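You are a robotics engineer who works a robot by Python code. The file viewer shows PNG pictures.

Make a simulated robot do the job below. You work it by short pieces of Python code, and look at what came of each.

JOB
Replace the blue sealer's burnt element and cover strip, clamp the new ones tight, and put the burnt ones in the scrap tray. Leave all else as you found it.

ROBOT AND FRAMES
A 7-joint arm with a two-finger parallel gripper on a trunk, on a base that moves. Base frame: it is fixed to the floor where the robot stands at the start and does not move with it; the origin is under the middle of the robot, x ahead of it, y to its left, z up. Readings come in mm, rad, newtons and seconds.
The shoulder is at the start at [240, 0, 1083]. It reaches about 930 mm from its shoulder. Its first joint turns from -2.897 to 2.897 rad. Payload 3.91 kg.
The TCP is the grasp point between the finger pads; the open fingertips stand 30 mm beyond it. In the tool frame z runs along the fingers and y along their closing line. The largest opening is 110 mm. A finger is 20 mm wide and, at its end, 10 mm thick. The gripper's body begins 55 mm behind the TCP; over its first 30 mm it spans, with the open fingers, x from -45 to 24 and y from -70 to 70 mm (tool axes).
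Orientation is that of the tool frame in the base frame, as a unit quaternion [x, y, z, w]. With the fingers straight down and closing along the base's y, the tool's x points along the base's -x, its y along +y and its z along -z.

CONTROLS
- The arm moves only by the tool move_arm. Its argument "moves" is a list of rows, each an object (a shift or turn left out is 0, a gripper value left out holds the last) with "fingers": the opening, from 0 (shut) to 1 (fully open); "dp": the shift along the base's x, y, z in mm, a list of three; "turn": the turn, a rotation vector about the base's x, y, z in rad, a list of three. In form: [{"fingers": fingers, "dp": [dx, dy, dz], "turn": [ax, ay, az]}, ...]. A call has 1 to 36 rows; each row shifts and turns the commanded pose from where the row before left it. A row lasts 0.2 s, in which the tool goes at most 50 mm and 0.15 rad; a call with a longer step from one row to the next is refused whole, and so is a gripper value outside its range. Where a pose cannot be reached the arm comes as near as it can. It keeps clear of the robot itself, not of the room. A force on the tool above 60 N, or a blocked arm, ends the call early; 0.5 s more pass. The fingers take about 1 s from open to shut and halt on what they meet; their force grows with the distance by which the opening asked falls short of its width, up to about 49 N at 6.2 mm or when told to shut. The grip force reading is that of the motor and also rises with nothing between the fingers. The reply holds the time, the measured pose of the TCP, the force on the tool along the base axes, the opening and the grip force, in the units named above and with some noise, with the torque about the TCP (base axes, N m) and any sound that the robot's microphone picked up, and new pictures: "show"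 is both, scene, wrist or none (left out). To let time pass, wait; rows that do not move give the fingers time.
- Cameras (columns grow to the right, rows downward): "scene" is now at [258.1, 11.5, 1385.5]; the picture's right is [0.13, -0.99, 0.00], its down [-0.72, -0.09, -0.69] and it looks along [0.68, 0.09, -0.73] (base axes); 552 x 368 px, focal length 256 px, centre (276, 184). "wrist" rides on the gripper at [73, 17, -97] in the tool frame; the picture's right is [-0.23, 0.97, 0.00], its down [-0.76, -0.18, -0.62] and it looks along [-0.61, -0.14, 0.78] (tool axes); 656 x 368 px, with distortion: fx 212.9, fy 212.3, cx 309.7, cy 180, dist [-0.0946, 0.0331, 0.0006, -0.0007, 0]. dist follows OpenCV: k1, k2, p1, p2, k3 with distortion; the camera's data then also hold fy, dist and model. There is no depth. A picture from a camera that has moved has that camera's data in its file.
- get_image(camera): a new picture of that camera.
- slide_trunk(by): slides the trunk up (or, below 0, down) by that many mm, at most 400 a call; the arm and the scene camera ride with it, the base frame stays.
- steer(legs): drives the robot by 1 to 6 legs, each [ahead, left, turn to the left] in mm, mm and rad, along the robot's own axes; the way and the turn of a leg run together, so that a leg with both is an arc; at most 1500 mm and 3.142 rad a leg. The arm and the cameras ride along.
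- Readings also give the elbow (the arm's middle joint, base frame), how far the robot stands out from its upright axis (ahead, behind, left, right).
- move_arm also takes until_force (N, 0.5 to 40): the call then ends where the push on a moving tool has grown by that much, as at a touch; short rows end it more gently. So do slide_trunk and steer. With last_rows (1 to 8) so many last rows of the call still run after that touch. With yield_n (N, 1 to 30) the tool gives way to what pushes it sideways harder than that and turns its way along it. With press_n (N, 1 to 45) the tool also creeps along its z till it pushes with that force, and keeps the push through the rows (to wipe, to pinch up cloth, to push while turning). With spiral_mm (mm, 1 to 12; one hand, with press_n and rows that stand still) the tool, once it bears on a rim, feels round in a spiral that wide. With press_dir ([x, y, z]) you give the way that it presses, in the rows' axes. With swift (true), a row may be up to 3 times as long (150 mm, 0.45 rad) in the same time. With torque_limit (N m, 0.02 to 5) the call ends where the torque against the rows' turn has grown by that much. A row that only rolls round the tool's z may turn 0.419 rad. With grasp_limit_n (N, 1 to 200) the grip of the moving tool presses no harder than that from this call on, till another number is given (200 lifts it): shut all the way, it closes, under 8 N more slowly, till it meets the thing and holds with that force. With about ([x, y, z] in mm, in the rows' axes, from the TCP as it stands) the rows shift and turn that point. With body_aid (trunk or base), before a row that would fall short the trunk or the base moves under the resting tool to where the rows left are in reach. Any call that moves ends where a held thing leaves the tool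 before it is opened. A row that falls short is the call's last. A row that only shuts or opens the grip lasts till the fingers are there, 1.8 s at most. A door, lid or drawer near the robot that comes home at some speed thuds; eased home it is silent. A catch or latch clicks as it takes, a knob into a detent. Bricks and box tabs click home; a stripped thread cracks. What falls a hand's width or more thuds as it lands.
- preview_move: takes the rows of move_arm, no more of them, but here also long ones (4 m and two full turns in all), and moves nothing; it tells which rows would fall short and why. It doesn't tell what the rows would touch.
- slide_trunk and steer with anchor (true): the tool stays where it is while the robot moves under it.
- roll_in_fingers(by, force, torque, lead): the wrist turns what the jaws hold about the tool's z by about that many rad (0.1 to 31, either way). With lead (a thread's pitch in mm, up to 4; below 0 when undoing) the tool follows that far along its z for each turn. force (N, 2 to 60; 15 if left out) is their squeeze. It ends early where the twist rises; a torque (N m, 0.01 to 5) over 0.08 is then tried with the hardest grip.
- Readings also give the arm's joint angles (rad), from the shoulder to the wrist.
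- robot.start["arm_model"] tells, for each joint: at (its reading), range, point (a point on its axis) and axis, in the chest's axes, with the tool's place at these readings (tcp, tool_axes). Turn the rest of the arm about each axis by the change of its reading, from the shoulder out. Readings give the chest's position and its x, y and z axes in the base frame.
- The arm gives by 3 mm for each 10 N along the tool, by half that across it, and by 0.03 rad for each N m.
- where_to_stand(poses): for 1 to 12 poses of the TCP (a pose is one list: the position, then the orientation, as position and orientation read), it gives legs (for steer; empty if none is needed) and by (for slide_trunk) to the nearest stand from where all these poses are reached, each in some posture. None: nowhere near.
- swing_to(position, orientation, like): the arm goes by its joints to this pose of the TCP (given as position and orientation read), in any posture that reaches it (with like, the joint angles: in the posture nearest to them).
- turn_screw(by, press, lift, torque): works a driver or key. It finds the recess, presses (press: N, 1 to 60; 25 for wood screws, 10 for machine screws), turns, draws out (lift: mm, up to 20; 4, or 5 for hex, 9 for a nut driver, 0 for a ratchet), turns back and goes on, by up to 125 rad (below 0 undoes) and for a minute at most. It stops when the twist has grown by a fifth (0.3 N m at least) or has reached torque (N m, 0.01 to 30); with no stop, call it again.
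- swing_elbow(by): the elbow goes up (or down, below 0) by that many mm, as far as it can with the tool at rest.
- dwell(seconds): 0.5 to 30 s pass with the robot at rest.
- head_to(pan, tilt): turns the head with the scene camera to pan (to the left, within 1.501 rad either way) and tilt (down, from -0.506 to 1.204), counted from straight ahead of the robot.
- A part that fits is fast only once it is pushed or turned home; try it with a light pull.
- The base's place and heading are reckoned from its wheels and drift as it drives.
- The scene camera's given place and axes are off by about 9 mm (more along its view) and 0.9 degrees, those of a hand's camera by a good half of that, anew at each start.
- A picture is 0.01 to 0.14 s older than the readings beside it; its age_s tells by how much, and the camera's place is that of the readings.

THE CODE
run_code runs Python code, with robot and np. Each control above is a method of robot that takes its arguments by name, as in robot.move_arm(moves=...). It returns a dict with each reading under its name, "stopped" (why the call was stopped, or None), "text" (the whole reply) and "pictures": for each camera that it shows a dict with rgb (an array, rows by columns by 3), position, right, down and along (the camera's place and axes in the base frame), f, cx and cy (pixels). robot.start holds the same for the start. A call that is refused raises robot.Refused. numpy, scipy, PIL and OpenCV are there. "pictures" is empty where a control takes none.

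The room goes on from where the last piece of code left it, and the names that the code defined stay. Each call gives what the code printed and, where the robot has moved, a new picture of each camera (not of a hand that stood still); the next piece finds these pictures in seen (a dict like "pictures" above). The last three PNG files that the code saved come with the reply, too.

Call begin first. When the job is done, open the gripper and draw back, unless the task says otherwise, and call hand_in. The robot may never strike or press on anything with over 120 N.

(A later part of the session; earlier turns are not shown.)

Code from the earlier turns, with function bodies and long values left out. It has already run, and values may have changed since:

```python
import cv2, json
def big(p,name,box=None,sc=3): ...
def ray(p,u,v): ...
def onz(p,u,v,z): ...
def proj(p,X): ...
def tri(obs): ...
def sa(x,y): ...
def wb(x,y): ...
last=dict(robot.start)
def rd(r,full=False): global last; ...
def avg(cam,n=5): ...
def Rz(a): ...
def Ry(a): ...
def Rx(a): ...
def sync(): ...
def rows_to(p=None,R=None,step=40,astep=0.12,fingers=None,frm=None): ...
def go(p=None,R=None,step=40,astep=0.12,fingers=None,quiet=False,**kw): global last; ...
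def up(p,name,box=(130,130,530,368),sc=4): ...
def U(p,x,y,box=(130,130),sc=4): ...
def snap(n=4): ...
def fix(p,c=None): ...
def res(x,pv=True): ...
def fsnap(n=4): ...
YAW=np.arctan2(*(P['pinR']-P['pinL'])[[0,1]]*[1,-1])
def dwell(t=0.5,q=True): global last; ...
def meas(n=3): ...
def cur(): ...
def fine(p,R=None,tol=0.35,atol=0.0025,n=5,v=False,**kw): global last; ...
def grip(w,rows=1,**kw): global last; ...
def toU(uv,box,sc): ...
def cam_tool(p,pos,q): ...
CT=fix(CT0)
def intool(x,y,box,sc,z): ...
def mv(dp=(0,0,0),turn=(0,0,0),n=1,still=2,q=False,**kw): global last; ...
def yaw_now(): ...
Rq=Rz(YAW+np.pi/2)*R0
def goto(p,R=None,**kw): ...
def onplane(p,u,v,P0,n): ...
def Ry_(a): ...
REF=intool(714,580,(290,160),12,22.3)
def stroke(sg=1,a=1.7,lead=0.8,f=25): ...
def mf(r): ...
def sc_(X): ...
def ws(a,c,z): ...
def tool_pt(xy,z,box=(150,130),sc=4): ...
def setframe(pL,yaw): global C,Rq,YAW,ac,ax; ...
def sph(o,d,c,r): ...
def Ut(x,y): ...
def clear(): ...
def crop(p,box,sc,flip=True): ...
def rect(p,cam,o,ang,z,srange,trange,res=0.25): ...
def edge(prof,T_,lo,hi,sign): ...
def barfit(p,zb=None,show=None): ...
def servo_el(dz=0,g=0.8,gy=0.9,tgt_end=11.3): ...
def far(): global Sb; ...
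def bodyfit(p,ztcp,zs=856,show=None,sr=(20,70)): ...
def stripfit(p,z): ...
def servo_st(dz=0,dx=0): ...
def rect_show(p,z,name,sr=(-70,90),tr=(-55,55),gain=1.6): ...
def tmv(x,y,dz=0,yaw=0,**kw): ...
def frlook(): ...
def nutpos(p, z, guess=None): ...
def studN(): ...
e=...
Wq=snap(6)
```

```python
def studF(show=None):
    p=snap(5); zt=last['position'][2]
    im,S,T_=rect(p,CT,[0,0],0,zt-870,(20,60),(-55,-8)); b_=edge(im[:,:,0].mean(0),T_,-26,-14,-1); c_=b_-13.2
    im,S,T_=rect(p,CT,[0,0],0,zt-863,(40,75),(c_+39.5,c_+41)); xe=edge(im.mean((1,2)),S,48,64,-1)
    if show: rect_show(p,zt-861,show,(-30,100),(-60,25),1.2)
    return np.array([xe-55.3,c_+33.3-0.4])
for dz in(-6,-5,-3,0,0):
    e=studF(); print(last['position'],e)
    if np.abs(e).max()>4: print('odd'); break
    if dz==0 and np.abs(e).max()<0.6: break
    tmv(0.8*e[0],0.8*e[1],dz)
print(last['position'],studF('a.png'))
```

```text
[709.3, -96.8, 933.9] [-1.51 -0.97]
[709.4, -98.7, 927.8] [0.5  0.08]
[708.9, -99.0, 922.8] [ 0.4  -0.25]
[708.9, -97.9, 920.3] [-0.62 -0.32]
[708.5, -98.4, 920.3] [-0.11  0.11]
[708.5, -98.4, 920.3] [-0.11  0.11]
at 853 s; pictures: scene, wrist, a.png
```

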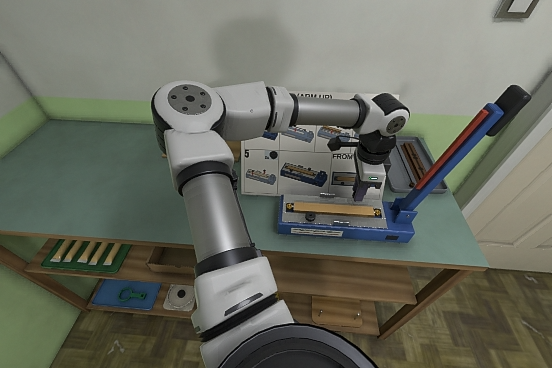

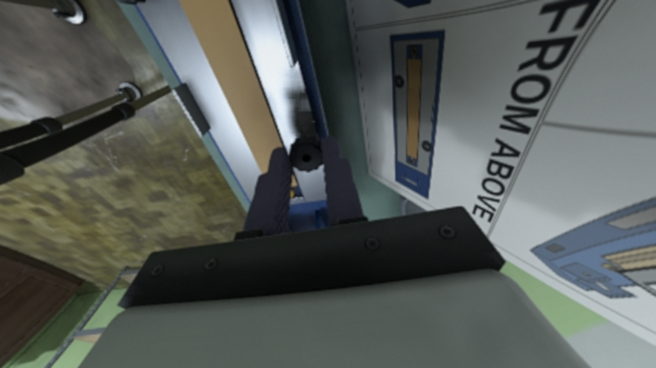

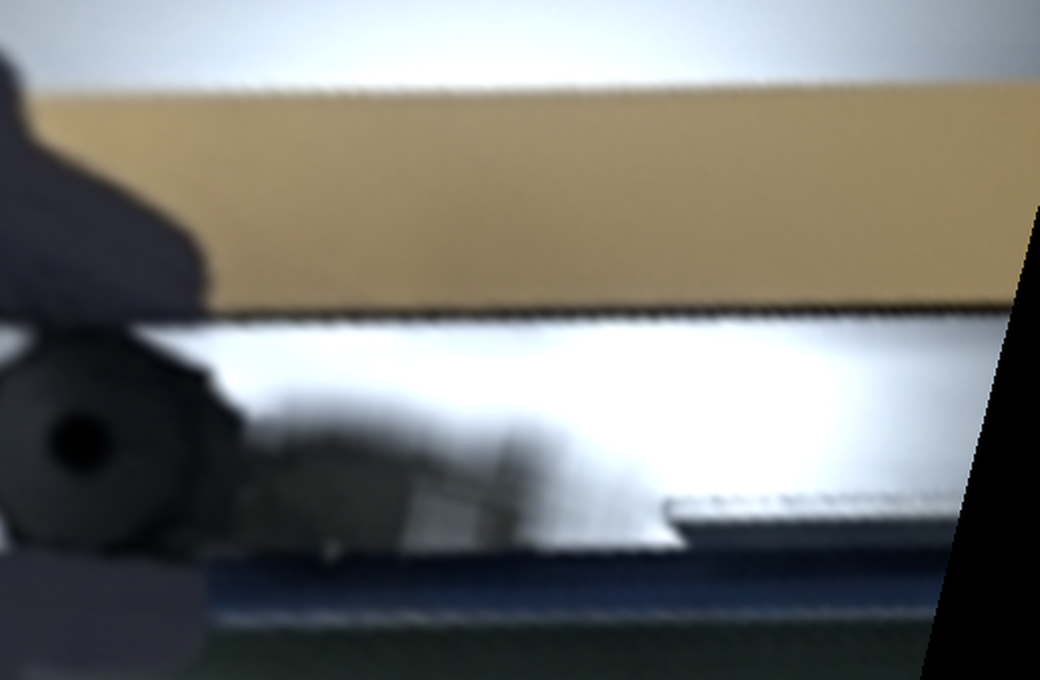

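```python
for i in range(12):
    mv([0,0,-1.5],n=2,still=3,q=True); F=mf(last); print(last['position'],F,studF())
    if F[2]>2.5 or np.abs(F[:2]).max()>6: break
```

```text
[708.7, -98.6, 919.2] [-0.04  0.35  0.28] [-0.26 -0.01]
[709.5, -97.9, 917.0] [0.23 2.52 3.24] [-0.74 -0.08]
at 856 s; pictures: scene, wrist
```

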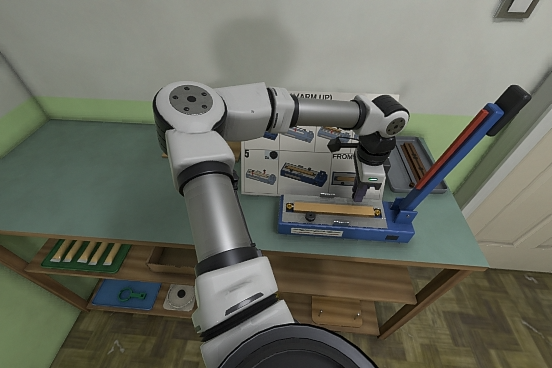

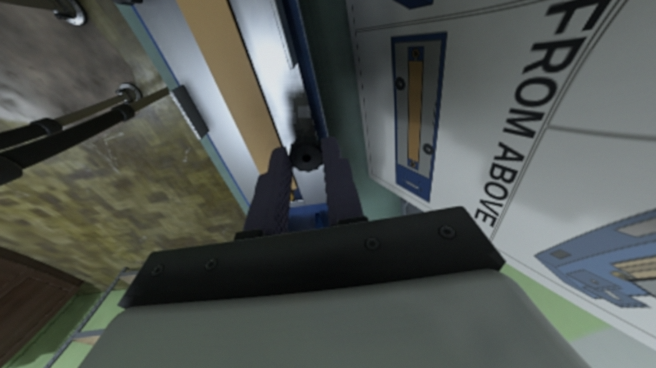

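```python
F=mf(last)
for i in range(12):
    lat=np.clip(F[:2]*0.25,-0.8,0.8)*(np.abs(F[:2])>0.9)
    mv([lat[0],lat[1],-1.3 if F[2]<2 else 0],n=2,still=3,q=True); F=mf(last); print(last['position'],F,studF())
    if (F[2]>2.5 and last['position'][2]<912) or np.abs(F).max()>9: break
```

```text
[709.4, -97.6, 916.8] [-0.06  0.98  0.02] [-0.79 -0.12]
[708.6, -96.6, 914.7] [0.15 0.29 0.04] [-0.49  0.17]
[709.2, -97.3, 914.2] [ 0.35  0.05 -0.19] [-0.78  0.06]
[709.6, -97.5, 913.3] [0.27 0.16 0.46] [-1.01 -0.12]
[708.3, -97.9, 911.5] [0.27 0.68 0.02] [-0.94  0.03]
[709.4, -97.7, 909.2] [0.39 1.48 1.29] [-1.04  0.2 ]
[709.4, -97.7, 909.2] [0.58 0.94 4.59] [-1.02  0.21]
at 863 s; pictures: scene, wrist
```

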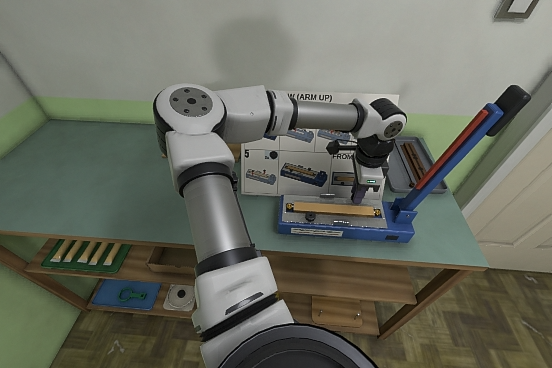

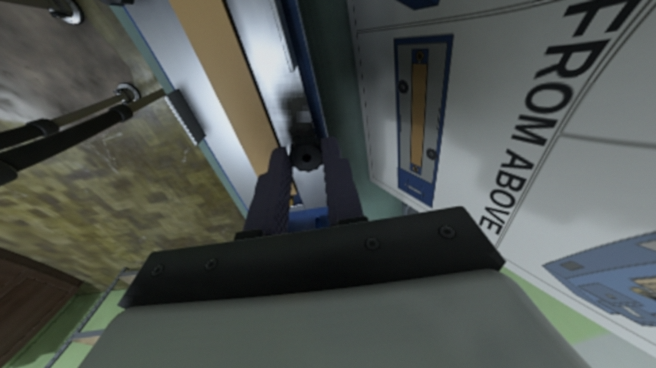

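```python
for i in range(3):
    r=mv([0,0,-0.1],turn=[0,0,-0.7],n=5,still=3,q=True,torque_limit=0.25); print(last['position'],mf(r),last['ft_torque'],last['joint angles'][6])
    if r['stopped']: break
up_=0
for i in range(4):
    r=mv([0,0,1.0],n=1,still=4,q=True); up_+=1; print('pull',last['position'],mf(r))
    if mf(r)[2]<-2: break
mv([0,0,-min(up_,1.5)],q=True); print(mf(last))
```

```text
[709.9, -97.9, 909.1] [3.23 0.52 3.8 ] [0.02, 0.03, 0.03] -2.091
[711.2, -99.5, 909.9] [ 2.77 -0.39  1.85] [0.04, -0.1, 0.04] -1.396
[709.9, -97.2, 909.7] [ 3.5  -1.95  2.62] [-0.13, -0.08, 0.04] -0.698
pull [709.9, -97.3, 909.7] [ 3.74 -1.8   0.19]
pull [709.9, -97.3, 909.7] [ 3.85 -1.88 -2.15]
[ 4.13 -1.71  1.6 ]
at 871 s; pictures: scene, wrist
```

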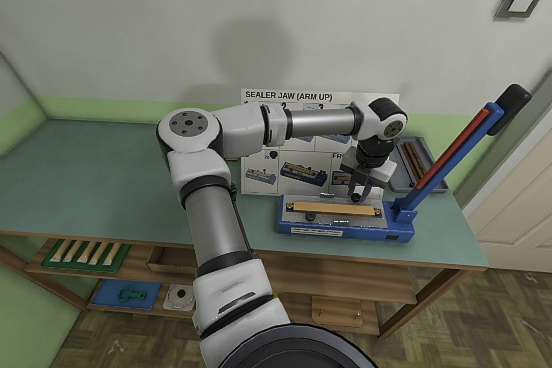

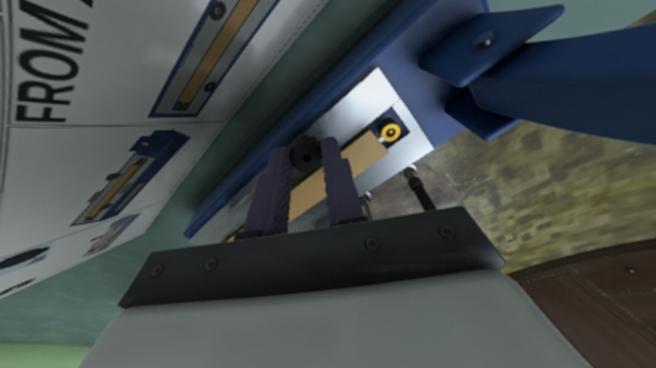

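```python
totF=2.1
def tight_stroke(a=2.1,lim=0.15,f=20,press=0):
    F=mf(last); grip(33,0)
    mv(turn=[0,0,a],n=6,still=0,q=True)
    lat=np.clip(F[:2]*0.08,-0.4,0.4)
    mv([lat[0],lat[1],-0.8*a/6.283],still=1,q=True)
    grip(0,1,grasp_limit_n=f)
    if press: mv([0,0,-press],still=1,q=True)
    y0=yaw_now()
    r=mv(turn=[0,0,-a],n=14,still=3,q=True,torque_limit=lim)
    d=(y0-yaw_now())%(2*np.pi)
    print(r['position'],mf(r),r['ft_torque'],r['grip_width'],'turned %.2f'%d,r['stopped'])
    if press and not r['stopped']: mv([0,0,press],still=3,q=True)
    return r,d
for i in range(2):
    r,d=tight_stroke(press=0.8); totF+=d
r=mv([0,0,2.0],n=2,still=4,q=True); print('pull',last['position'],mf(r)); mv([0,0,-2.0],still=3,q=True); print(totF)
```

```text
[710.1, -98.2, 908.3] [ 1.   -2.65  2.7 ] [-0.02, -0.03, 0.04] 25.0 turned 2.10 None
[710.0, -98.1, 908.2] [ 0.45 -0.32  0.18] [0.01, -0.03, 0.0] 24.8 turned 2.10 None
pull [709.9, -98.1, 908.2] [ 2.18  0.13 -7.75]
6.300919377389212
at 893 s; pictures: scene, wrist
```

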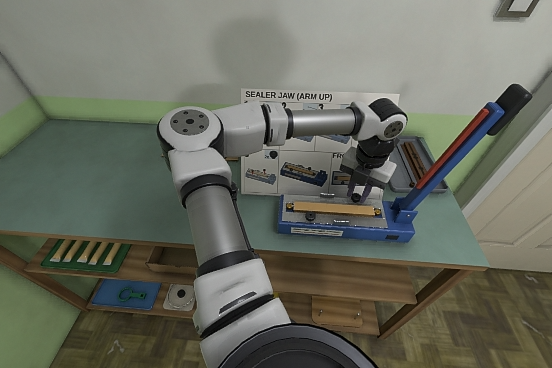

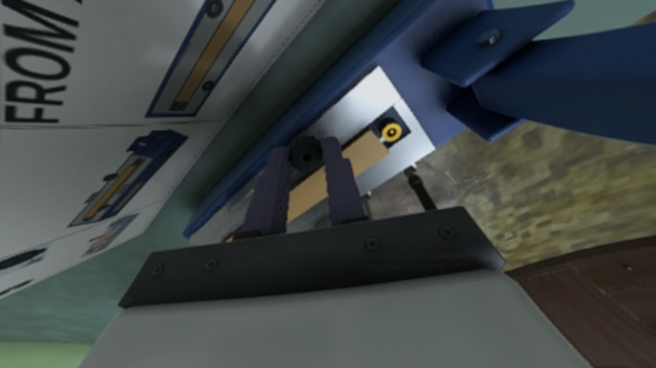

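```python
grip(33,0); mv([0,0,-1.0],q=True)
for i in range(12):
    r,d=tight_stroke(lim=0.12); totF+=d
    if r['stopped'] or abs(r['ft_torque'][2])>0.12: break
print(totF); rd(last); print(last['joint angles'])
```

```text
[709.9, -98.6, 906.8] [ 3.87 -2.71 -0.12] [-0.18, -0.02, 0.02] 23.6 turned 2.10 None
[710.9, -98.0, 906.7] [-0.37 -0.04  0.  ] [-0.03, 0.0, -0.03] 25.0 turned 2.10 None
[708.5, -98.0, 906.9] [ 2.86 -0.2  -0.04] [-0.05, -0.04, 0.01] 24.6 turned 2.10 None
[708.4, -98.1, 906.4] [-0.06 -0.15  0.27] [0.0, 0.03, -0.03] 23.6 turned 2.10 None
[708.6, -98.2, 906.2] [ 0.17 -0.18 -0.34] [-0.02, 0.0, -0.01] 24.9 turned 2.10 None
[708.6, -98.3, 906.1] [ 0.06 -0.43  0.13] [-0.02, -0.02, 0.01] 24.7 turned 2.10 None
[708.8, -97.0, 904.2] [ 0.24 -0.18 -0.22] [0.02, 0.0, 0.0] 23.4 turned 2.10 None
[708.2, -96.7, 904.6] [-0.24 -0.01  0.07] [-0.06, 0.02, 0.01] 24.8 turned 2.10 None
t 968.2 pos [708.2, -97.0, 904.8] q [0.998, 0.059, 0.001, 0.0] F [0.1, -0.8, 0.6] T [0.06, 0.01, -0.07] w 23.7 gf 18.7 stop stopped in row 11: the torque grew by the amount asked; the commanded pose is now the measured one
   > joints allow a turn about the tool's z of: [4.189, -1.745]
   > stopped in row 11: the torque grew by the amount asked; the commanded pose is now the measured one
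[708.2, -97.0, 904.8] [ 0.1 -0.8  0.6] [0.06, 0.01, -0.07] 23.7 turned 1.51 stopped in row 11: the torque grew by the amount asked; the commanded pose is now the measured one
24.615221271239342
t 968.2 pos [708.2, -97.0, 904.8] q [0.998, 0.059, 0.001, 0.0] F [0.1, -0.8, 0.6] T [0.06, 0.01, -0.07] w 23.7 gf 18.7 stop stopped in row 11: the torque grew by the amount asked; the commanded pose is now the measured one
   > joints allow a turn about the tool's z of: [4.189, -1.745]
   > stopped in row 11: the torque grew by the amount asked; the commanded pose is now the measured one
[-0.637, 1.78, 1.662, 1.854, 1.395, 1.428, -1.29]
at 968 s; pictures: scene, wrist
```

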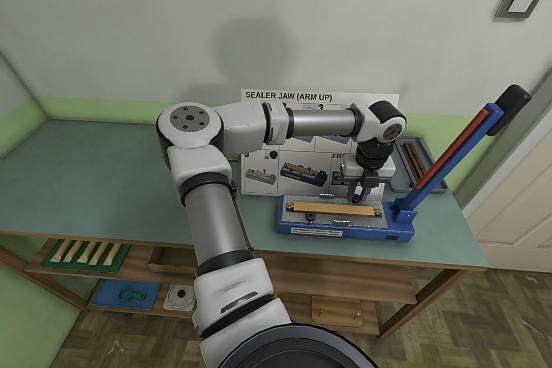

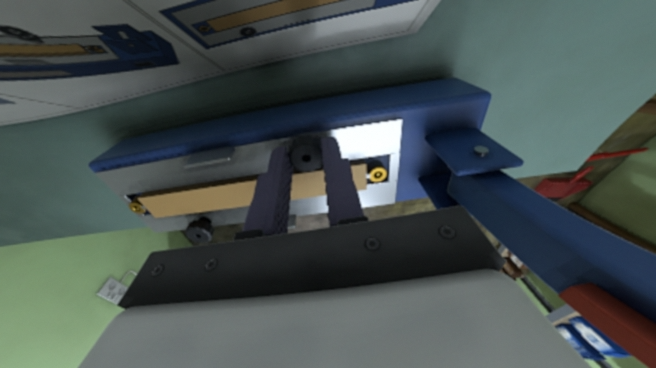

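```python
grip(33,0); mv(turn=[0,0,1.5],n=5,q=True); rd(grip(0,3,grasp_limit_n=200))
def tq(n=3):
    T=[last['ft_torque'][2]]+[dwell(0.5)['ft_torque'][2] for i in range(n-1)]; return np.mean(T)
def sound(r):
    known=('time','position','orientation','contact_force','ft_torque','grip_width','grasp_force','joint angles','elbow','trunk travel','robot x','stands out','chest','head pan','mean force','joints allow')
    return [l for l in r['text'].split('\n') if not l.startswith(known)]
def creep(nmax,step,tmax):
    y0=yaw_now(); T0=0
    for i in range(nmax):
        r=mv(turn=[0,0,-step],n=1,still=1,q=True); T=tq()
        print('%.2f'%((y0-yaw_now()+1)%(2*np.pi)-1),'T %.3f'%T,last['grip_width'],mf(last),sound(r))
        if T>tmax: return True
    return False
done=creep(20,0.1,0.25)
```

```text
t 971.8 pos [708.9, -99.4, 904.8] q [0.688, 0.726, 0.002, -0.001] F [1.8, 0.4, 0.3] T [-0.06, 0.03, 0.06] w 23.3 gf 48.6 stop None
   > mean force: [0.63, -0.11, -0.01]
   > joints allow a turn about the tool's z of: [5.76, -0.349]
0.10 T 0.060 23.3 [0.17 0.13 0.63] []
0.20 T 0.070 23.2 [0.21 0.66 0.6 ] []
0.30 T 0.050 23.2 [-0.33  0.43  0.35] []
0.40 T 0.060 23.2 [ 0.21 -0.49  0.13] []
0.50 T 0.057 23.2 [-0.25 -0.23  0.01] []
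0.60 T 0.070 23.2 [ 1.16 -2.48  0.15] []
0.70 T 0.093 23.2 [-0.13  0.29  0.13] []
0.80 T 0.043 23.2 [-0.19 -0.24 -0.13] []
0.90 T 0.057 23.2 [-0.12  0.17  0.  ] []
1.00 T 0.073 23.2 [-0.12 -0.57  0.14] []
1.10 T 0.113 23.2 [ 0.04  0.38 -0.3 ] []
1.20 T 0.097 23.2 [-0.5  -0.07  0.09] []
1.30 T 0.123 23.2 [-0.31  0.4  -0.06] []
1.40 T 0.090 23.2 [-0.07  0.53  0.27] []
1.50 T 0.113 23.2 [ 0.   -0.21  0.2 ] []
1.60 T 0.123 23.2 [-0.32  0.16  0.26] []
1.70 T 0.130 23.2 [-0.12  0.22 -0.24] []
1.80 T 0.140 23.2 [-0.29  0.08 -0.13] []
1.88 T 0.717 23.3 [-0.11 -0.45  0.11] []
at 1001 s; pictures: scene, wrist
```

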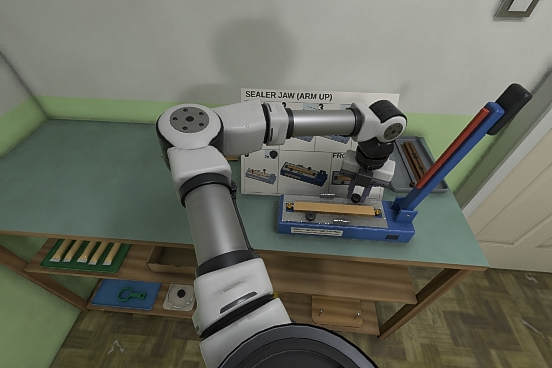

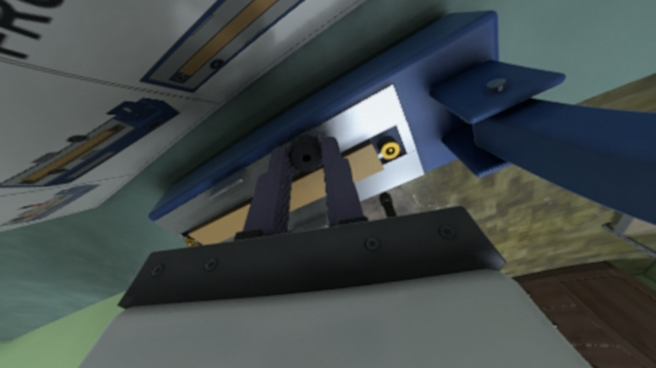

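```python
import inspect
r=robot.dwell(seconds=0.5)
print(r['text'])
print(REF)
```

```text
time: 1001.0
position: [708.5, -99.0, 904.7]
orientation: [0.992, -0.129, 0.002, -0.002]
contact_force: [-1.5, -1.0, 0.1]
mean force: [-0.85, -0.74, 0.21]
ft_torque: [0.15, -0.11, 0.63]
grip_width: 23.3
grasp_force: 49.2
joint angles: [-0.637, 1.775, 1.651, 1.855, 1.403, 1.44, -0.92]
elbow: [538.9, 215.3, 1149.3]
trunk travel left (down, up): [-598.0, 85.0]
robot x, y, heading: [-2.5, 29.7, 0.022]
stands out: [801.0, 340.0, 340.0, 340.0]
chest position: [137.1, 27.7, 1081.7]
chest axes: [[0.9998, 0.0208, 0.0], [-0.0208, 0.9998, 0.0001], [0.0, -0.0001, 1.0]]
head pan, tilt: [0.129, 0.812]
[ 1.98  0.97 22.3 ]
at 1001 s; pictures: scene, wrist
```

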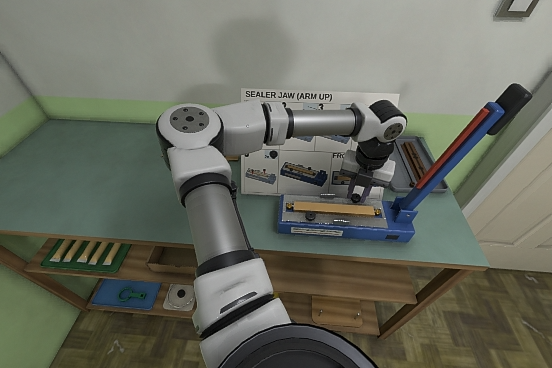

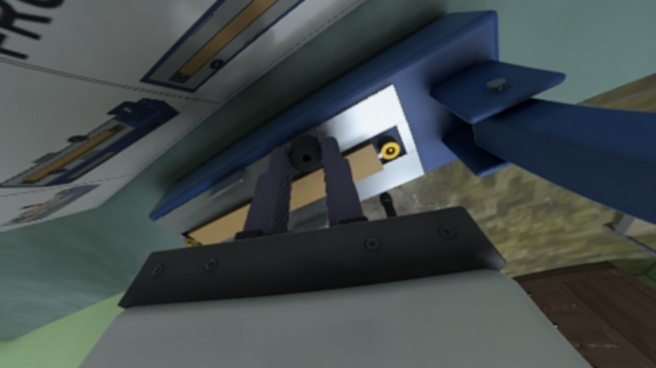

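```python
r=grip(36,3); rd(r); print(r['ft_torque'], sound(r))
sync()
r=mv([0,0,40],n=3,still=2)
print(yaw_now(), last['joint angles'] if 'joint angles' in last else last.keys())
```

```text
t 1002.4 pos [708.5, -99.1, 904.7] q [0.991, -0.137, 0.002, -0.002] F [-0.3, 0.5, -0.5] T [-0.01, 0.01, -0.02] w 36.3 gf 0.0 stop None
   > mean force: [-0.41, -0.24, -0.15]
   > joints allow a turn about the tool's z of: [3.84, -2.269]
[-0.01, 0.01, -0.02] []
t 1003.5 pos [708.9, -97.7, 945.5] q [0.991, -0.137, 0.003, -0.002] F [-0.6, -0.4, -0.6] T [-0.01, 0.0, -0.01] w 36.3 gf 0.1 stop None
   > mean force: [0.01, 0.06, 0.28]
   > joints allow a turn about the tool's z of: [3.84, -2.269]
2.8668328023227554 [-0.646, 1.824, 1.587, 1.843, 1.339, 1.491, -0.888]
at 1004 s; pictures: scene, wrist
```

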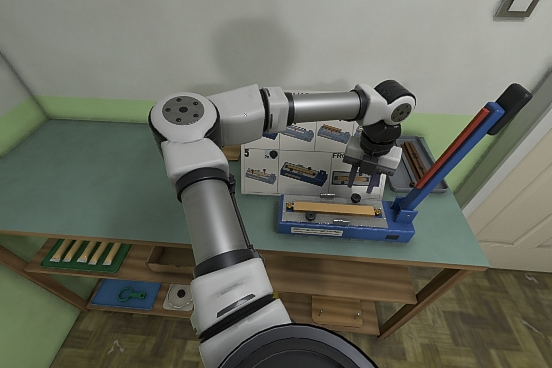

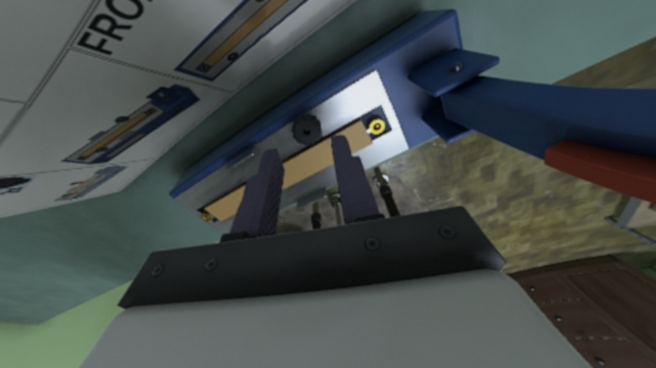

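```python
sync()
R=Ry_(2.87)
go([632.8,17,945],R,step=30)
go([632.8,17,920],R,step=10)
dwell(0.5)
p=snap(6)
up(p,'a.png',(230,90,400,230),5)
print(last['position'])
```

```text
t 1005.0 pos [632.4, 15.6, 943.2] q [0.99, -0.138, 0.001, 0.004] F [0.1, 0.4, -0.7] T [0.0, -0.02, -0.02] w 36.3 gf 0.1 stop None
   > joints allow a turn about the tool's z of: [3.84, -2.269]
t 1005.9 pos [633.5, 16.0, 918.9] q [0.99, -0.138, -0.001, 0.003] F [0.0, 0.3, 0.3] T [-0.04, 0.01, -0.02] w 36.3 gf 0.0 stop None
   > joints allow a turn about the tool's z of: [3.84, -2.269]
[633.6, 15.9, 919.2]
at 1006 s; pictures: scene, wrist, a.png
```

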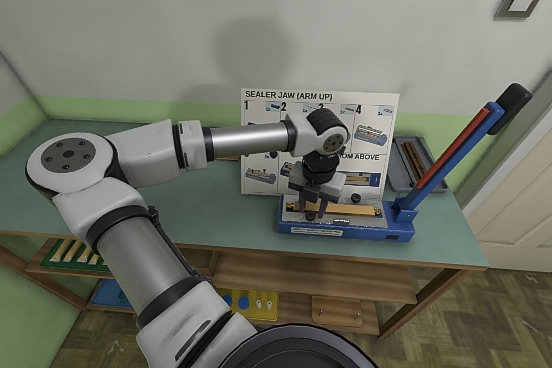

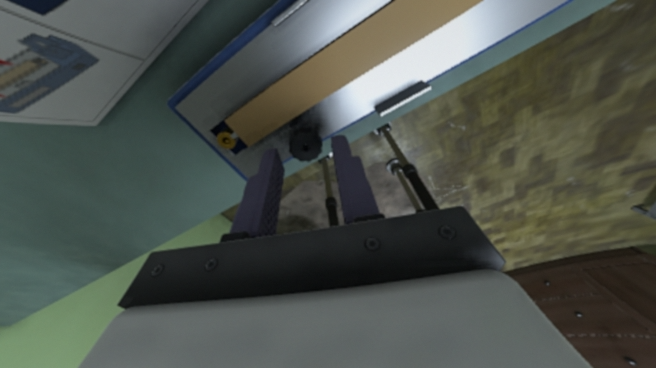

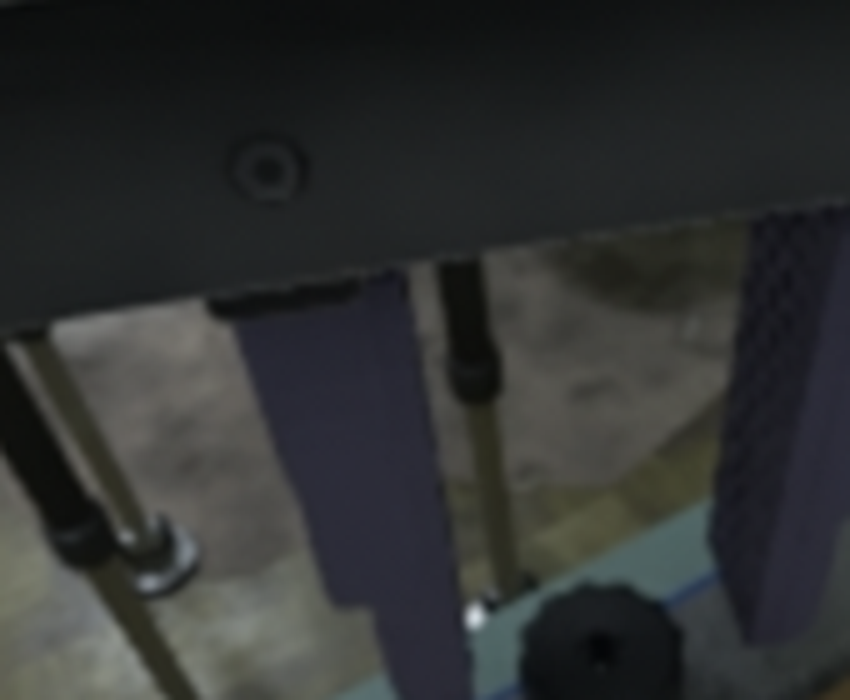

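```python
go([632.8,17,904.3],R,step=5,until_force=5)
dwell(0.5)
p=snap(6)
print(last['position'],mf(last))
e=nutpos(p,22.3)-REF[:2]; print(e)
up(p,'a.png',(250,110,370,210),7)
```

```text
t 1007.7 pos [632.7, 17.3, 902.4] q [0.99, -0.138, 0.0, 0.003] F [0.0, -0.3, -0.7] T [-0.02, 0.0, -0.02] w 36.3 gf 0.1 stop None
   > joints allow a turn about the tool's z of: [3.84, -2.269]
[632.8, 17.2, 902.6] [0.03 0.17 0.17]
[ 0.8 -1. ]
at 1008 s; pictures: scene, wrist, a.png
```

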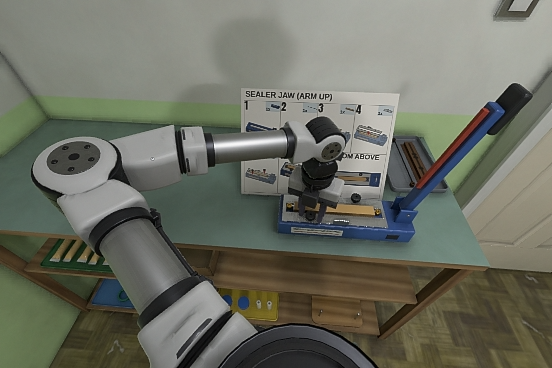

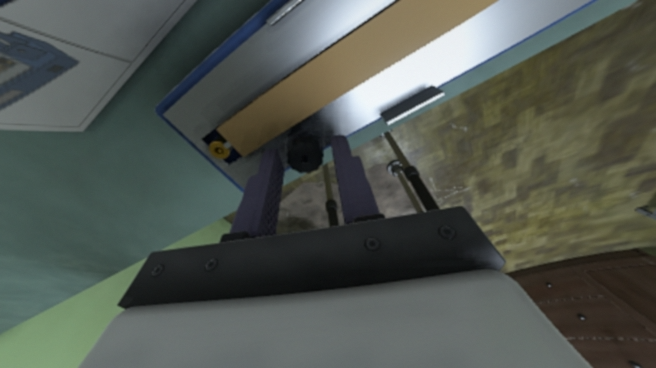

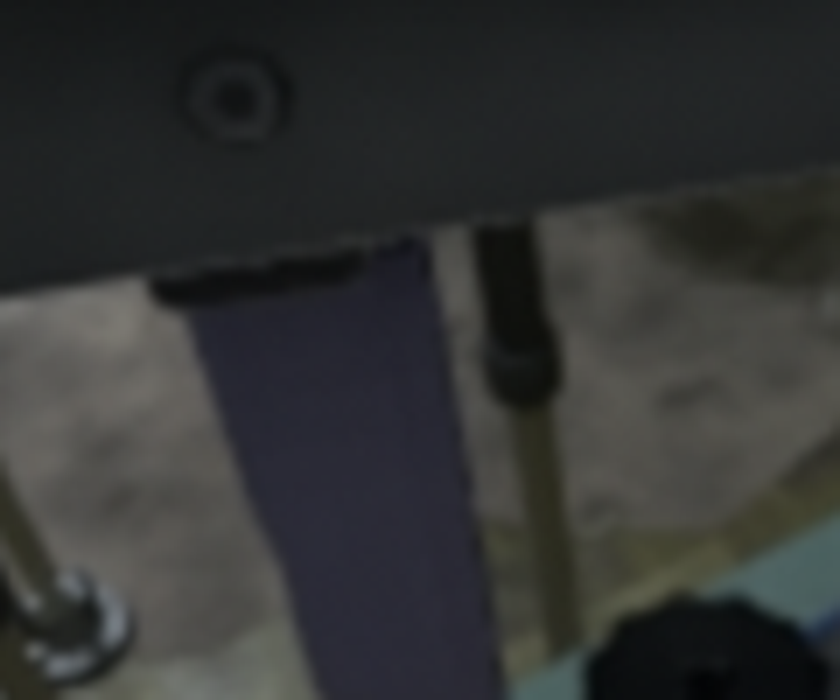

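```python
tmv(0.7,-0.9,0.8)
p=snap(6); print(last['position'],nutpos(p,22.3)-REF[:2])
r=grip(0,3,grasp_limit_n=15); rd(r)
r=grip(0,3,grasp_limit_n=200); rd(r)
r=dwell(0.5); print(mf(r), tq())
```

```text
[633.5, 17.6, 903.5] [ 0.  -0.6]
t 1011.3 pos [634.6, 17.0, 904.1] q [0.991, -0.137, 0.0, 0.003] F [0.5, -0.4, 0.8] T [-0.01, -0.01, -0.02] w 24.3 gf 11.9 stop None
   > mean force: [0.0, -0.04, -0.03]
   > joints allow a turn about the tool's z of: [3.84, -2.269]
t 1012.2 pos [634.6, 17.0, 904.1] q [0.99, -0.138, 0.0, 0.003] F [-1.1, 0.8, -0.1] T [0.05, -0.04, 0.01] w 23.6 gf 45.6 stop None
   > mean force: [-0.06, 0.12, 0.02]
   > joints allow a turn about the tool's z of: [3.84, -2.269]
[-0.21 -0.12  0.41] -0.01
at 1014 s; pictures: scene, wrist
```

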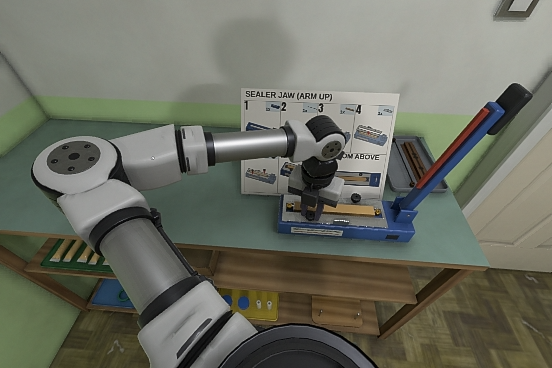

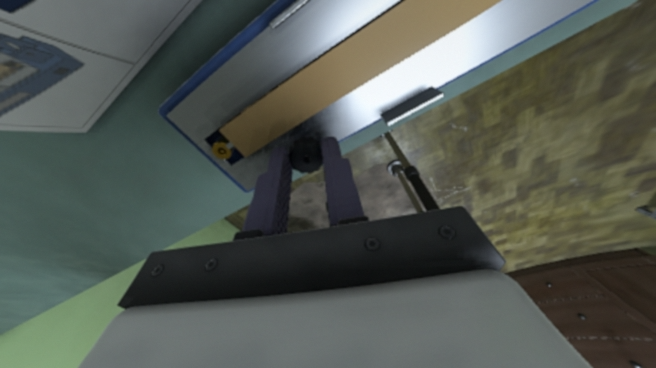

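```python
print(creep(30,0.04,0.25)); rd(last)
```

```text
0.03 T -0.023 23.6 [-0.13 -0.22 -0.06] []
0.08 T -0.047 23.0 [ 0.18  0.41 -0.11] []
0.11 T 0.137 22.9 [ 0.04 -0.09 -0.07] []
0.15 T 0.190 23.0 [ 0.19 -3.02  0.17] []
0.19 T 0.233 23.2 [ 0.22 -3.05  0.02] []
0.23 T 0.230 23.2 [ 0.23 -2.73 -0.27] []
0.27 T 0.220 23.2 [ 0.63 -3.49 -0.15] []
0.31 T 0.203 23.2 [ 0.6  -3.38 -0.01] []
0.35 T 0.220 23.2 [ 0.66 -2.67  0.17] []
0.39 T 0.240 23.2 [ 0.45 -2.72  0.11] []
0.43 T 0.237 23.2 [ 0.93 -2.5  -0.46] []
0.47 T 0.220 23.2 [ 0.38 -3.68  0.32] []
0.51 T 0.207 23.2 [ 0.07 -0.43  0.  ] []
0.55 T 0.190 23.2 [ 0.59 -2.89 -0.15] []
0.59 T 0.237 23.3 [ 0.66 -3.3  -0.01] []
0.63 T 0.197 23.3 [-2.49 -2.33  0.21] []
0.67 T 0.237 23.3 [-3.26 -0.3   0.28] []
0.71 T 0.260 23.3 [-2.76 -3.45  0.22] []
True
t 1041.3 pos [634.2, 16.6, 904.1] q [0.88, -0.476, -0.002, 0.004] F [-1.7, -3.2, 0.7] T [-0.07, 0.05, 0.13] w 23.3 gf 42.7 stop None
   > mean force: [-2.76, -3.45, 0.22]
at 1041 s; pictures: scene, wrist
```

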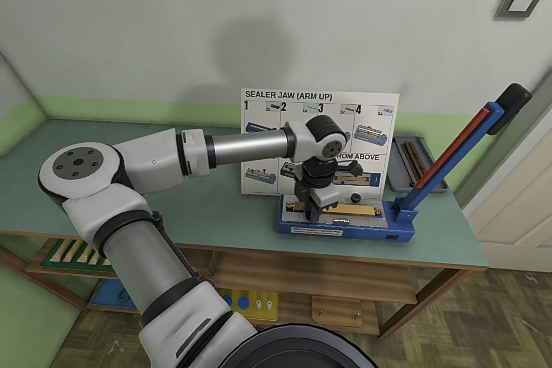

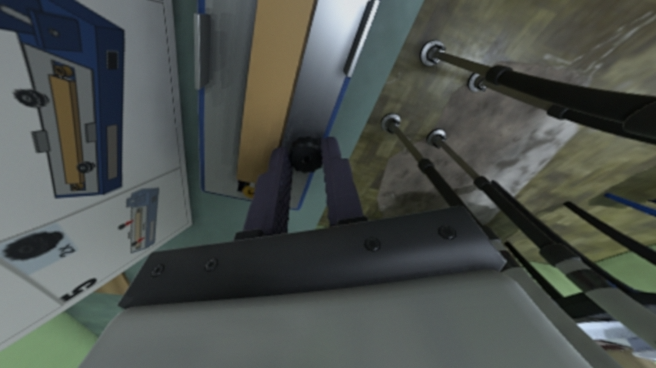

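```python
print(creep(30,0.04,0.42)); rd(last); print(last['joint_angles'] if 'joint_angles' in last else last.get('joint angles'))
```

```text
0.03 T 0.240 23.3 [ 1.31 -3.42  0.15] []
0.08 T 0.247 23.3 [ 0.37 -3.1   0.14] []
0.12 T 0.307 23.3 [ 0.2  -3.72  0.19] []
0.16 T 0.223 23.3 [ 1.31 -3.53  0.8 ] []
0.19 T 0.273 23.3 [ 0.59 -3.82 -0.23] []
0.23 T 0.267 23.3 [ 0.86 -3.96 -0.31] []
0.28 T 0.263 23.3 [ 1.4  -3.67  0.21] []
0.32 T 0.260 23.3 [-1.9  -3.54  0.37] []
0.36 T 0.277 23.3 [-1.82 -3.77  0.22] []
0.40 T 0.230 23.3 [-1.56 -3.1   0.55] []
0.44 T 0.313 23.3 [-2.06 -3.23  0.27] []
0.48 T 0.290 23.3 [-2.73 -0.55  0.33] []
0.52 T 0.307 23.3 [-3.42  0.04  0.18] []
0.56 T 0.303 23.3 [-2.92 -0.49  0.33] []
0.59 T 0.310 23.3 [-3.18 -0.53  0.1 ] []
0.64 T 0.257 23.2 [-3.75 -0.01  0.37] []
0.68 T 0.293 23.2 [-2.4  -2.9   0.62] []
0.71 T 0.293 23.2 [-2.44 -2.88  0.41] []
0.76 T 0.303 23.2 [-2.56 -2.5   0.13] []
0.79 T 0.310 23.2 [-3.04 -0.59  0.19] []
0.84 T 0.323 23.2 [-2.88 -1.22  0.05] []
0.88 T 0.330 23.2 [-2.24 -3.56  0.08] []
0.91 T 0.330 23.2 [-2.18 -3.85  0.31] []
0.95 T 0.347 23.2 [-3.05 -1.27 -0.05] []
0.99 T 0.340 23.2 [-3.21 -1.31  0.31] []
1.03 T 0.327 23.2 [-3.53 -1.07  0.03] []
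1.07 T 0.397 23.2 [-3.54 -0.94 -0.08] []
1.12 T 0.317 23.2 [-4.16 -0.89 -0.26] []
1.15 T 0.353 23.2 [-4.23 -0.8  -0.26] []
1.19 T 0.377 23.3 [-3.66 -0.5  -0.34] []
False
t 1087.2 pos [632.6, 17.2, 903.6] q [-0.46, 0.888, 0.0, 0.0] F [-4.6, 0.2, -0.5] T [-0.21, -0.06, 0.26] w 23.3 gf 43.5 stop None
   > mean force: [-3.66, -0.5, -0.34]
[-1.038, 1.688, 1.552, 2.175, 1.463, 1.522, 1.072]
at 1087 s; pictures: scene, wrist
```

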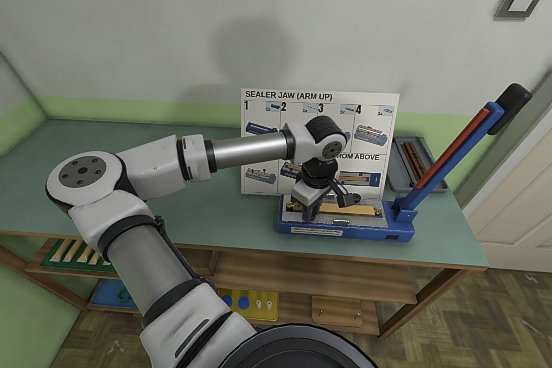

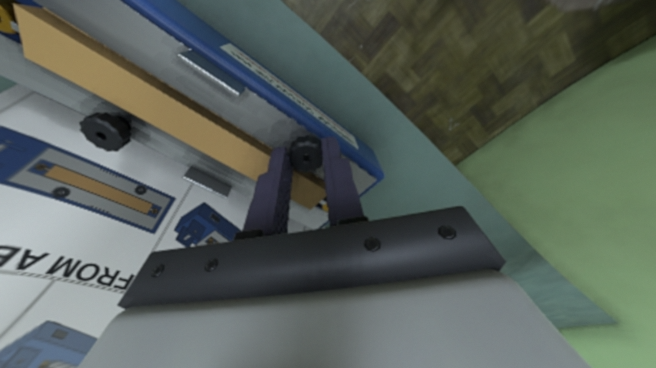

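```python
from PIL import Image
p1=snap(6)
hit=creep(8,0.04,0.5)
p2=snap(6)
def crop(p,box,sc):
    a=p['rgb'][box[1]:box[3],box[0]:box[2]].astype(np.float32)
    a=255*(np.clip(a/110,0,1))**0.7
    return cv2.resize(a,None,fx=sc,fy=sc,interpolation=cv2.INTER_CUBIC).clip(0,255).astype(np.uint8)
box=(270,120,345,190)
Image.fromarray(np.hstack([crop(p1,box,8),crop(p2,box,8)])).save('a.png')
print(hit,yaw_now())
```

```text
0.04 T 0.370 23.2 [-4.05 -0.31 -0.37] []
0.08 T 0.330 23.2 [-3.83 -0.48 -0.22] []
0.12 T 0.380 23.3 [-3.97 -0.58  0.13] []
0.16 T 0.343 23.4 [-3.34 -0.33 -0.07] []
0.20 T 0.347 23.9 [ 0.12  0.35 -0.27] []
0.24 T 0.337 24.0 [0.78 0.26 0.19] []
0.28 T 0.337 24.2 [0.14 0.18 0.04] []
0.32 T 0.353 24.3 [ 0.68  0.15 -0.16] []
False 0.6390705312705809
at 1099 s; pictures: scene, wrist, a.png
```

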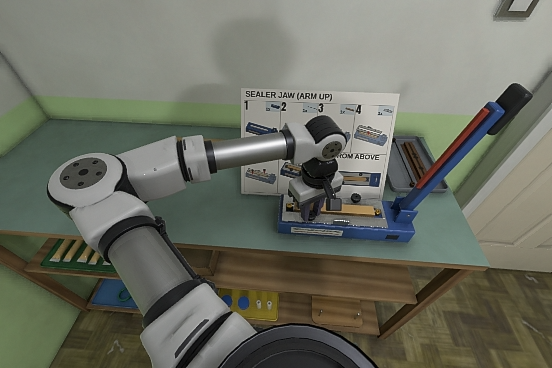

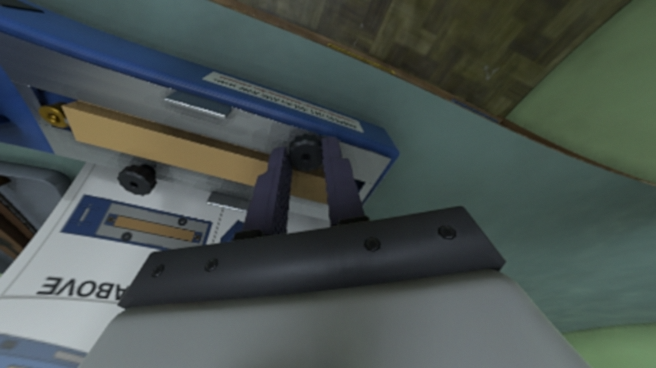

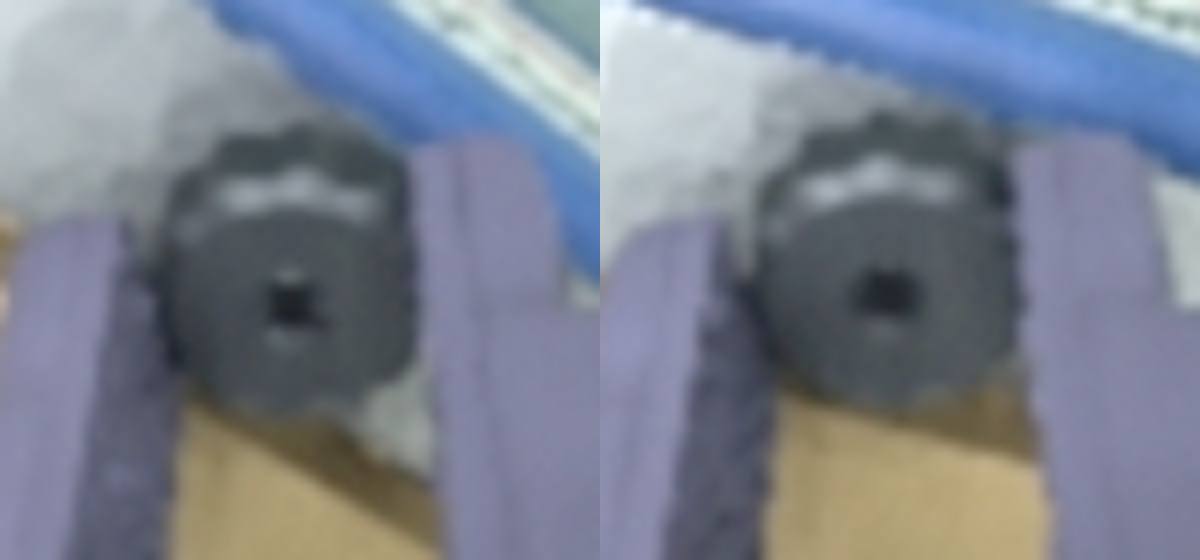

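```python
r=grip(34,3); rd(r); sync()
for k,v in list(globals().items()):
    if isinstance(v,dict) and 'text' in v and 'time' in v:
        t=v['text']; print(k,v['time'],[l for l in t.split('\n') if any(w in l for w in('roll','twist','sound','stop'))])
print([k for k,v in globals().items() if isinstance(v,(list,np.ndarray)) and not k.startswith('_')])
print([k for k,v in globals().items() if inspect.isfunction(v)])
```

```text
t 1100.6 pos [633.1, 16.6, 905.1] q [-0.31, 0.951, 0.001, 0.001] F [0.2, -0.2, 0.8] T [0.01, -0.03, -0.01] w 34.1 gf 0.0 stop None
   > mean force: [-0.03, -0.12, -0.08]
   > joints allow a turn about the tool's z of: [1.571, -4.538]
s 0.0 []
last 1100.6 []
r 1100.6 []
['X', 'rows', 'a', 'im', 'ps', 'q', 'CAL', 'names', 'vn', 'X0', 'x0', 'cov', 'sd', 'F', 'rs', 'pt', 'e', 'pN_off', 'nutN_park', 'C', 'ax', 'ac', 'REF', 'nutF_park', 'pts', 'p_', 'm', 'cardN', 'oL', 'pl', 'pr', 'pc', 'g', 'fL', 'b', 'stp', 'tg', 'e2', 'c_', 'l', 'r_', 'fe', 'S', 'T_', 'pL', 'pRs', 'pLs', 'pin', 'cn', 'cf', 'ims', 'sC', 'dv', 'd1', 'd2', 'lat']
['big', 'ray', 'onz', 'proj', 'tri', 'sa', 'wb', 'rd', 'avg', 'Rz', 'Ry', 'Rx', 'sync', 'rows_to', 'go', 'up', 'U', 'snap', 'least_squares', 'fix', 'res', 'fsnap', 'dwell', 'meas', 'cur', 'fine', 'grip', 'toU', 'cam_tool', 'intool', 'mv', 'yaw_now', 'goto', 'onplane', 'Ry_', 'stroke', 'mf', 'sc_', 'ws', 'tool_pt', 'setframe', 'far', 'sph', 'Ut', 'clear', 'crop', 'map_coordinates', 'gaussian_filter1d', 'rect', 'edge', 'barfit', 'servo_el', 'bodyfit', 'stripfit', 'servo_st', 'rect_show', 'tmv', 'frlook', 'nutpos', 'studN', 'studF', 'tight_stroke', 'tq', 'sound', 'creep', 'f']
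at 1101 s; pictures: scene, wrist
```

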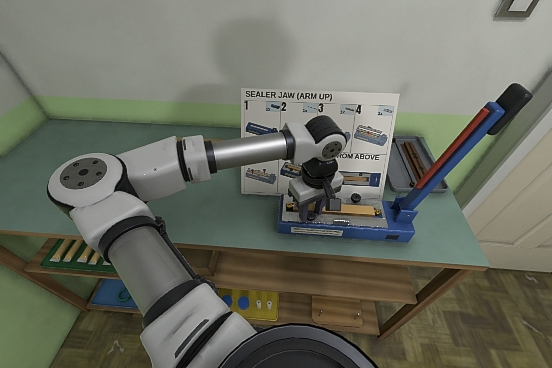

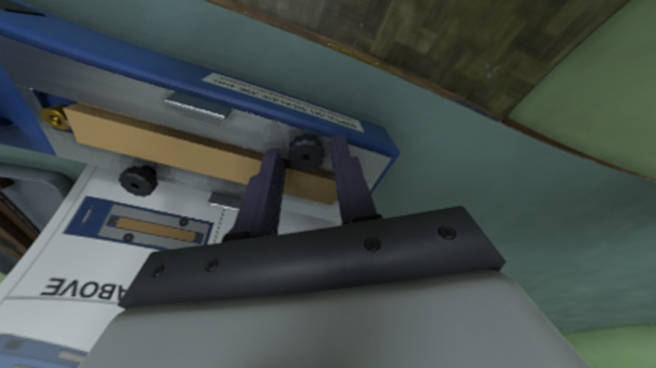

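```python
sync()
mv([0,0,35],n=3,still=1,q=True)
go(ws(0,-10,950),Ry_(0.3),step=25)
dwell(0.5)
p=snap(8)
up(p,'a.png',(130,130,560,330),3.7)
```

```text
t 1102.8 pos [662.8, -41.0, 948.6] q [-0.147, 0.989, 0.002, -0.001] F [1.0, 0.0, 1.1] T [-0.02, 0.01, -0.03] w 34.1 gf 0.0 stop None
   > joints allow a turn about the tool's z of: [1.222, -4.712]
at 1103 s; pictures: scene, wrist, a.png
```

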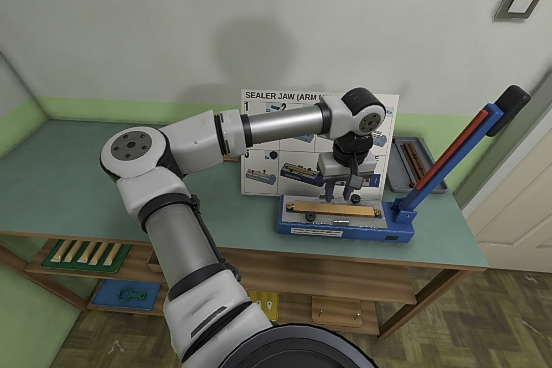

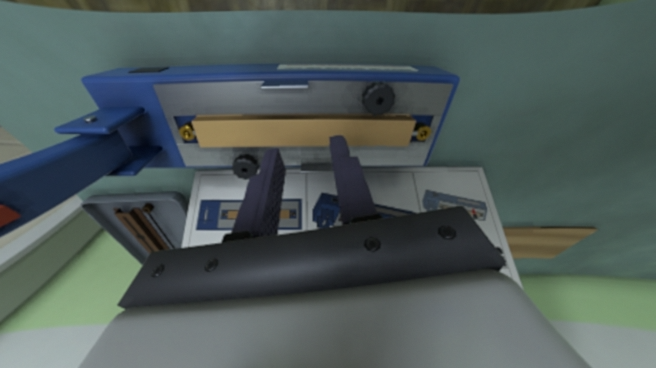

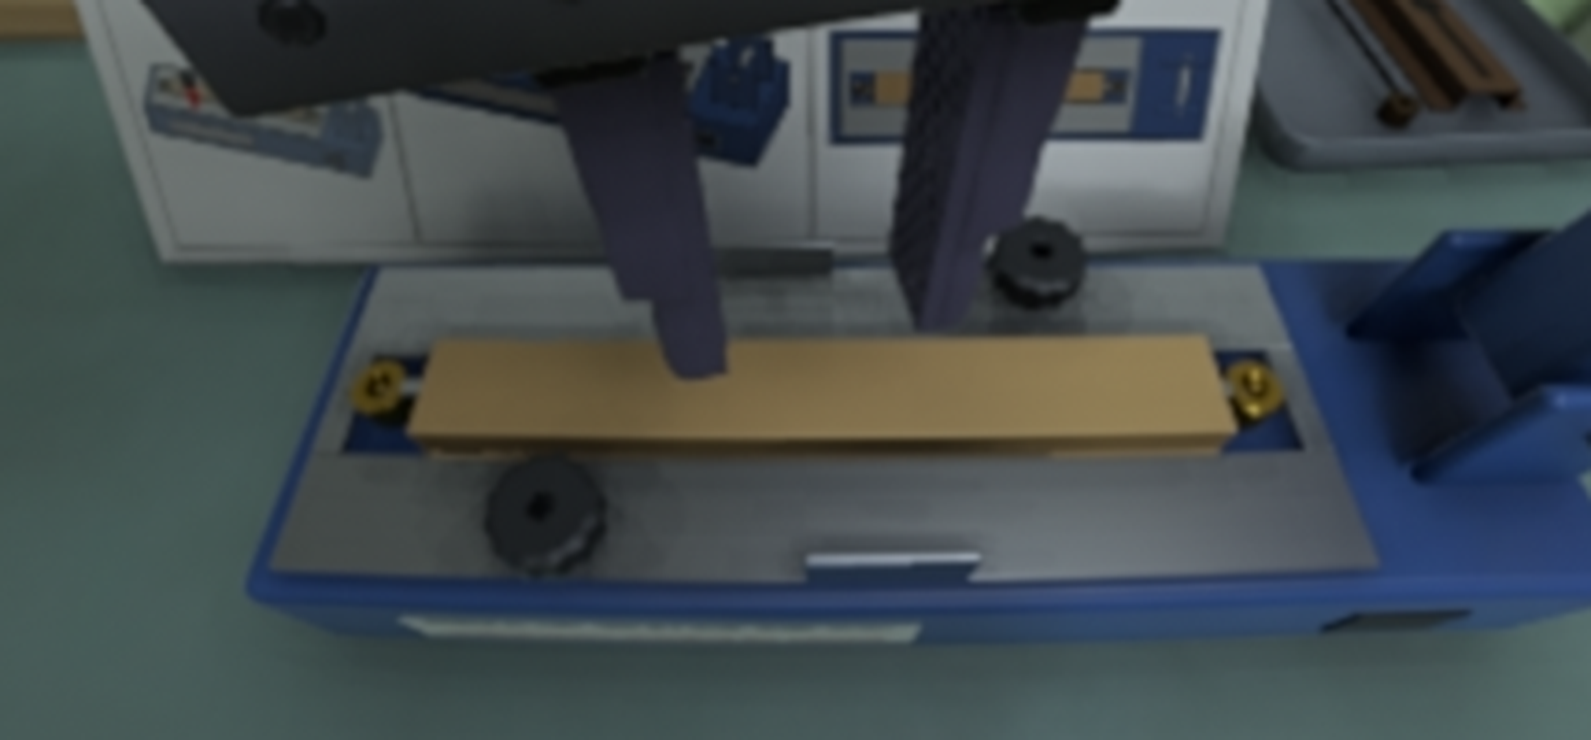

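```python
sync()
go([660,0,950],Ry_(1.6),step=25,quiet=True)
go([660,0,950],Ry_(3.5),step=25,quiet=True)
go([708.7,-98.6,950],Ry_(3.5),step=25,quiet=True)
go([708.7,-98.6,920],Ry_(3.5),step=10)
dwell(0.5); print(yaw_now(), last['joint_angles'] if 'joint_angles' in last else last.get('joint angles'))
```

```text
t 1111.7 pos [708.4, -99.0, 919.2] q [0.984, 0.178, -0.001, 0.0] F [-1.1, -0.6, -0.2] T [0.01, 0.01, 0.02] w 34.1 gf 0.0 stop None
   > joints allow a turn about the tool's z of: [4.538, -1.571]
-2.78367421194705 [-0.634, 1.869, 1.688, 1.848, 1.307, 1.382, -1.51]
at 1112 s; pictures: scene, wrist
```

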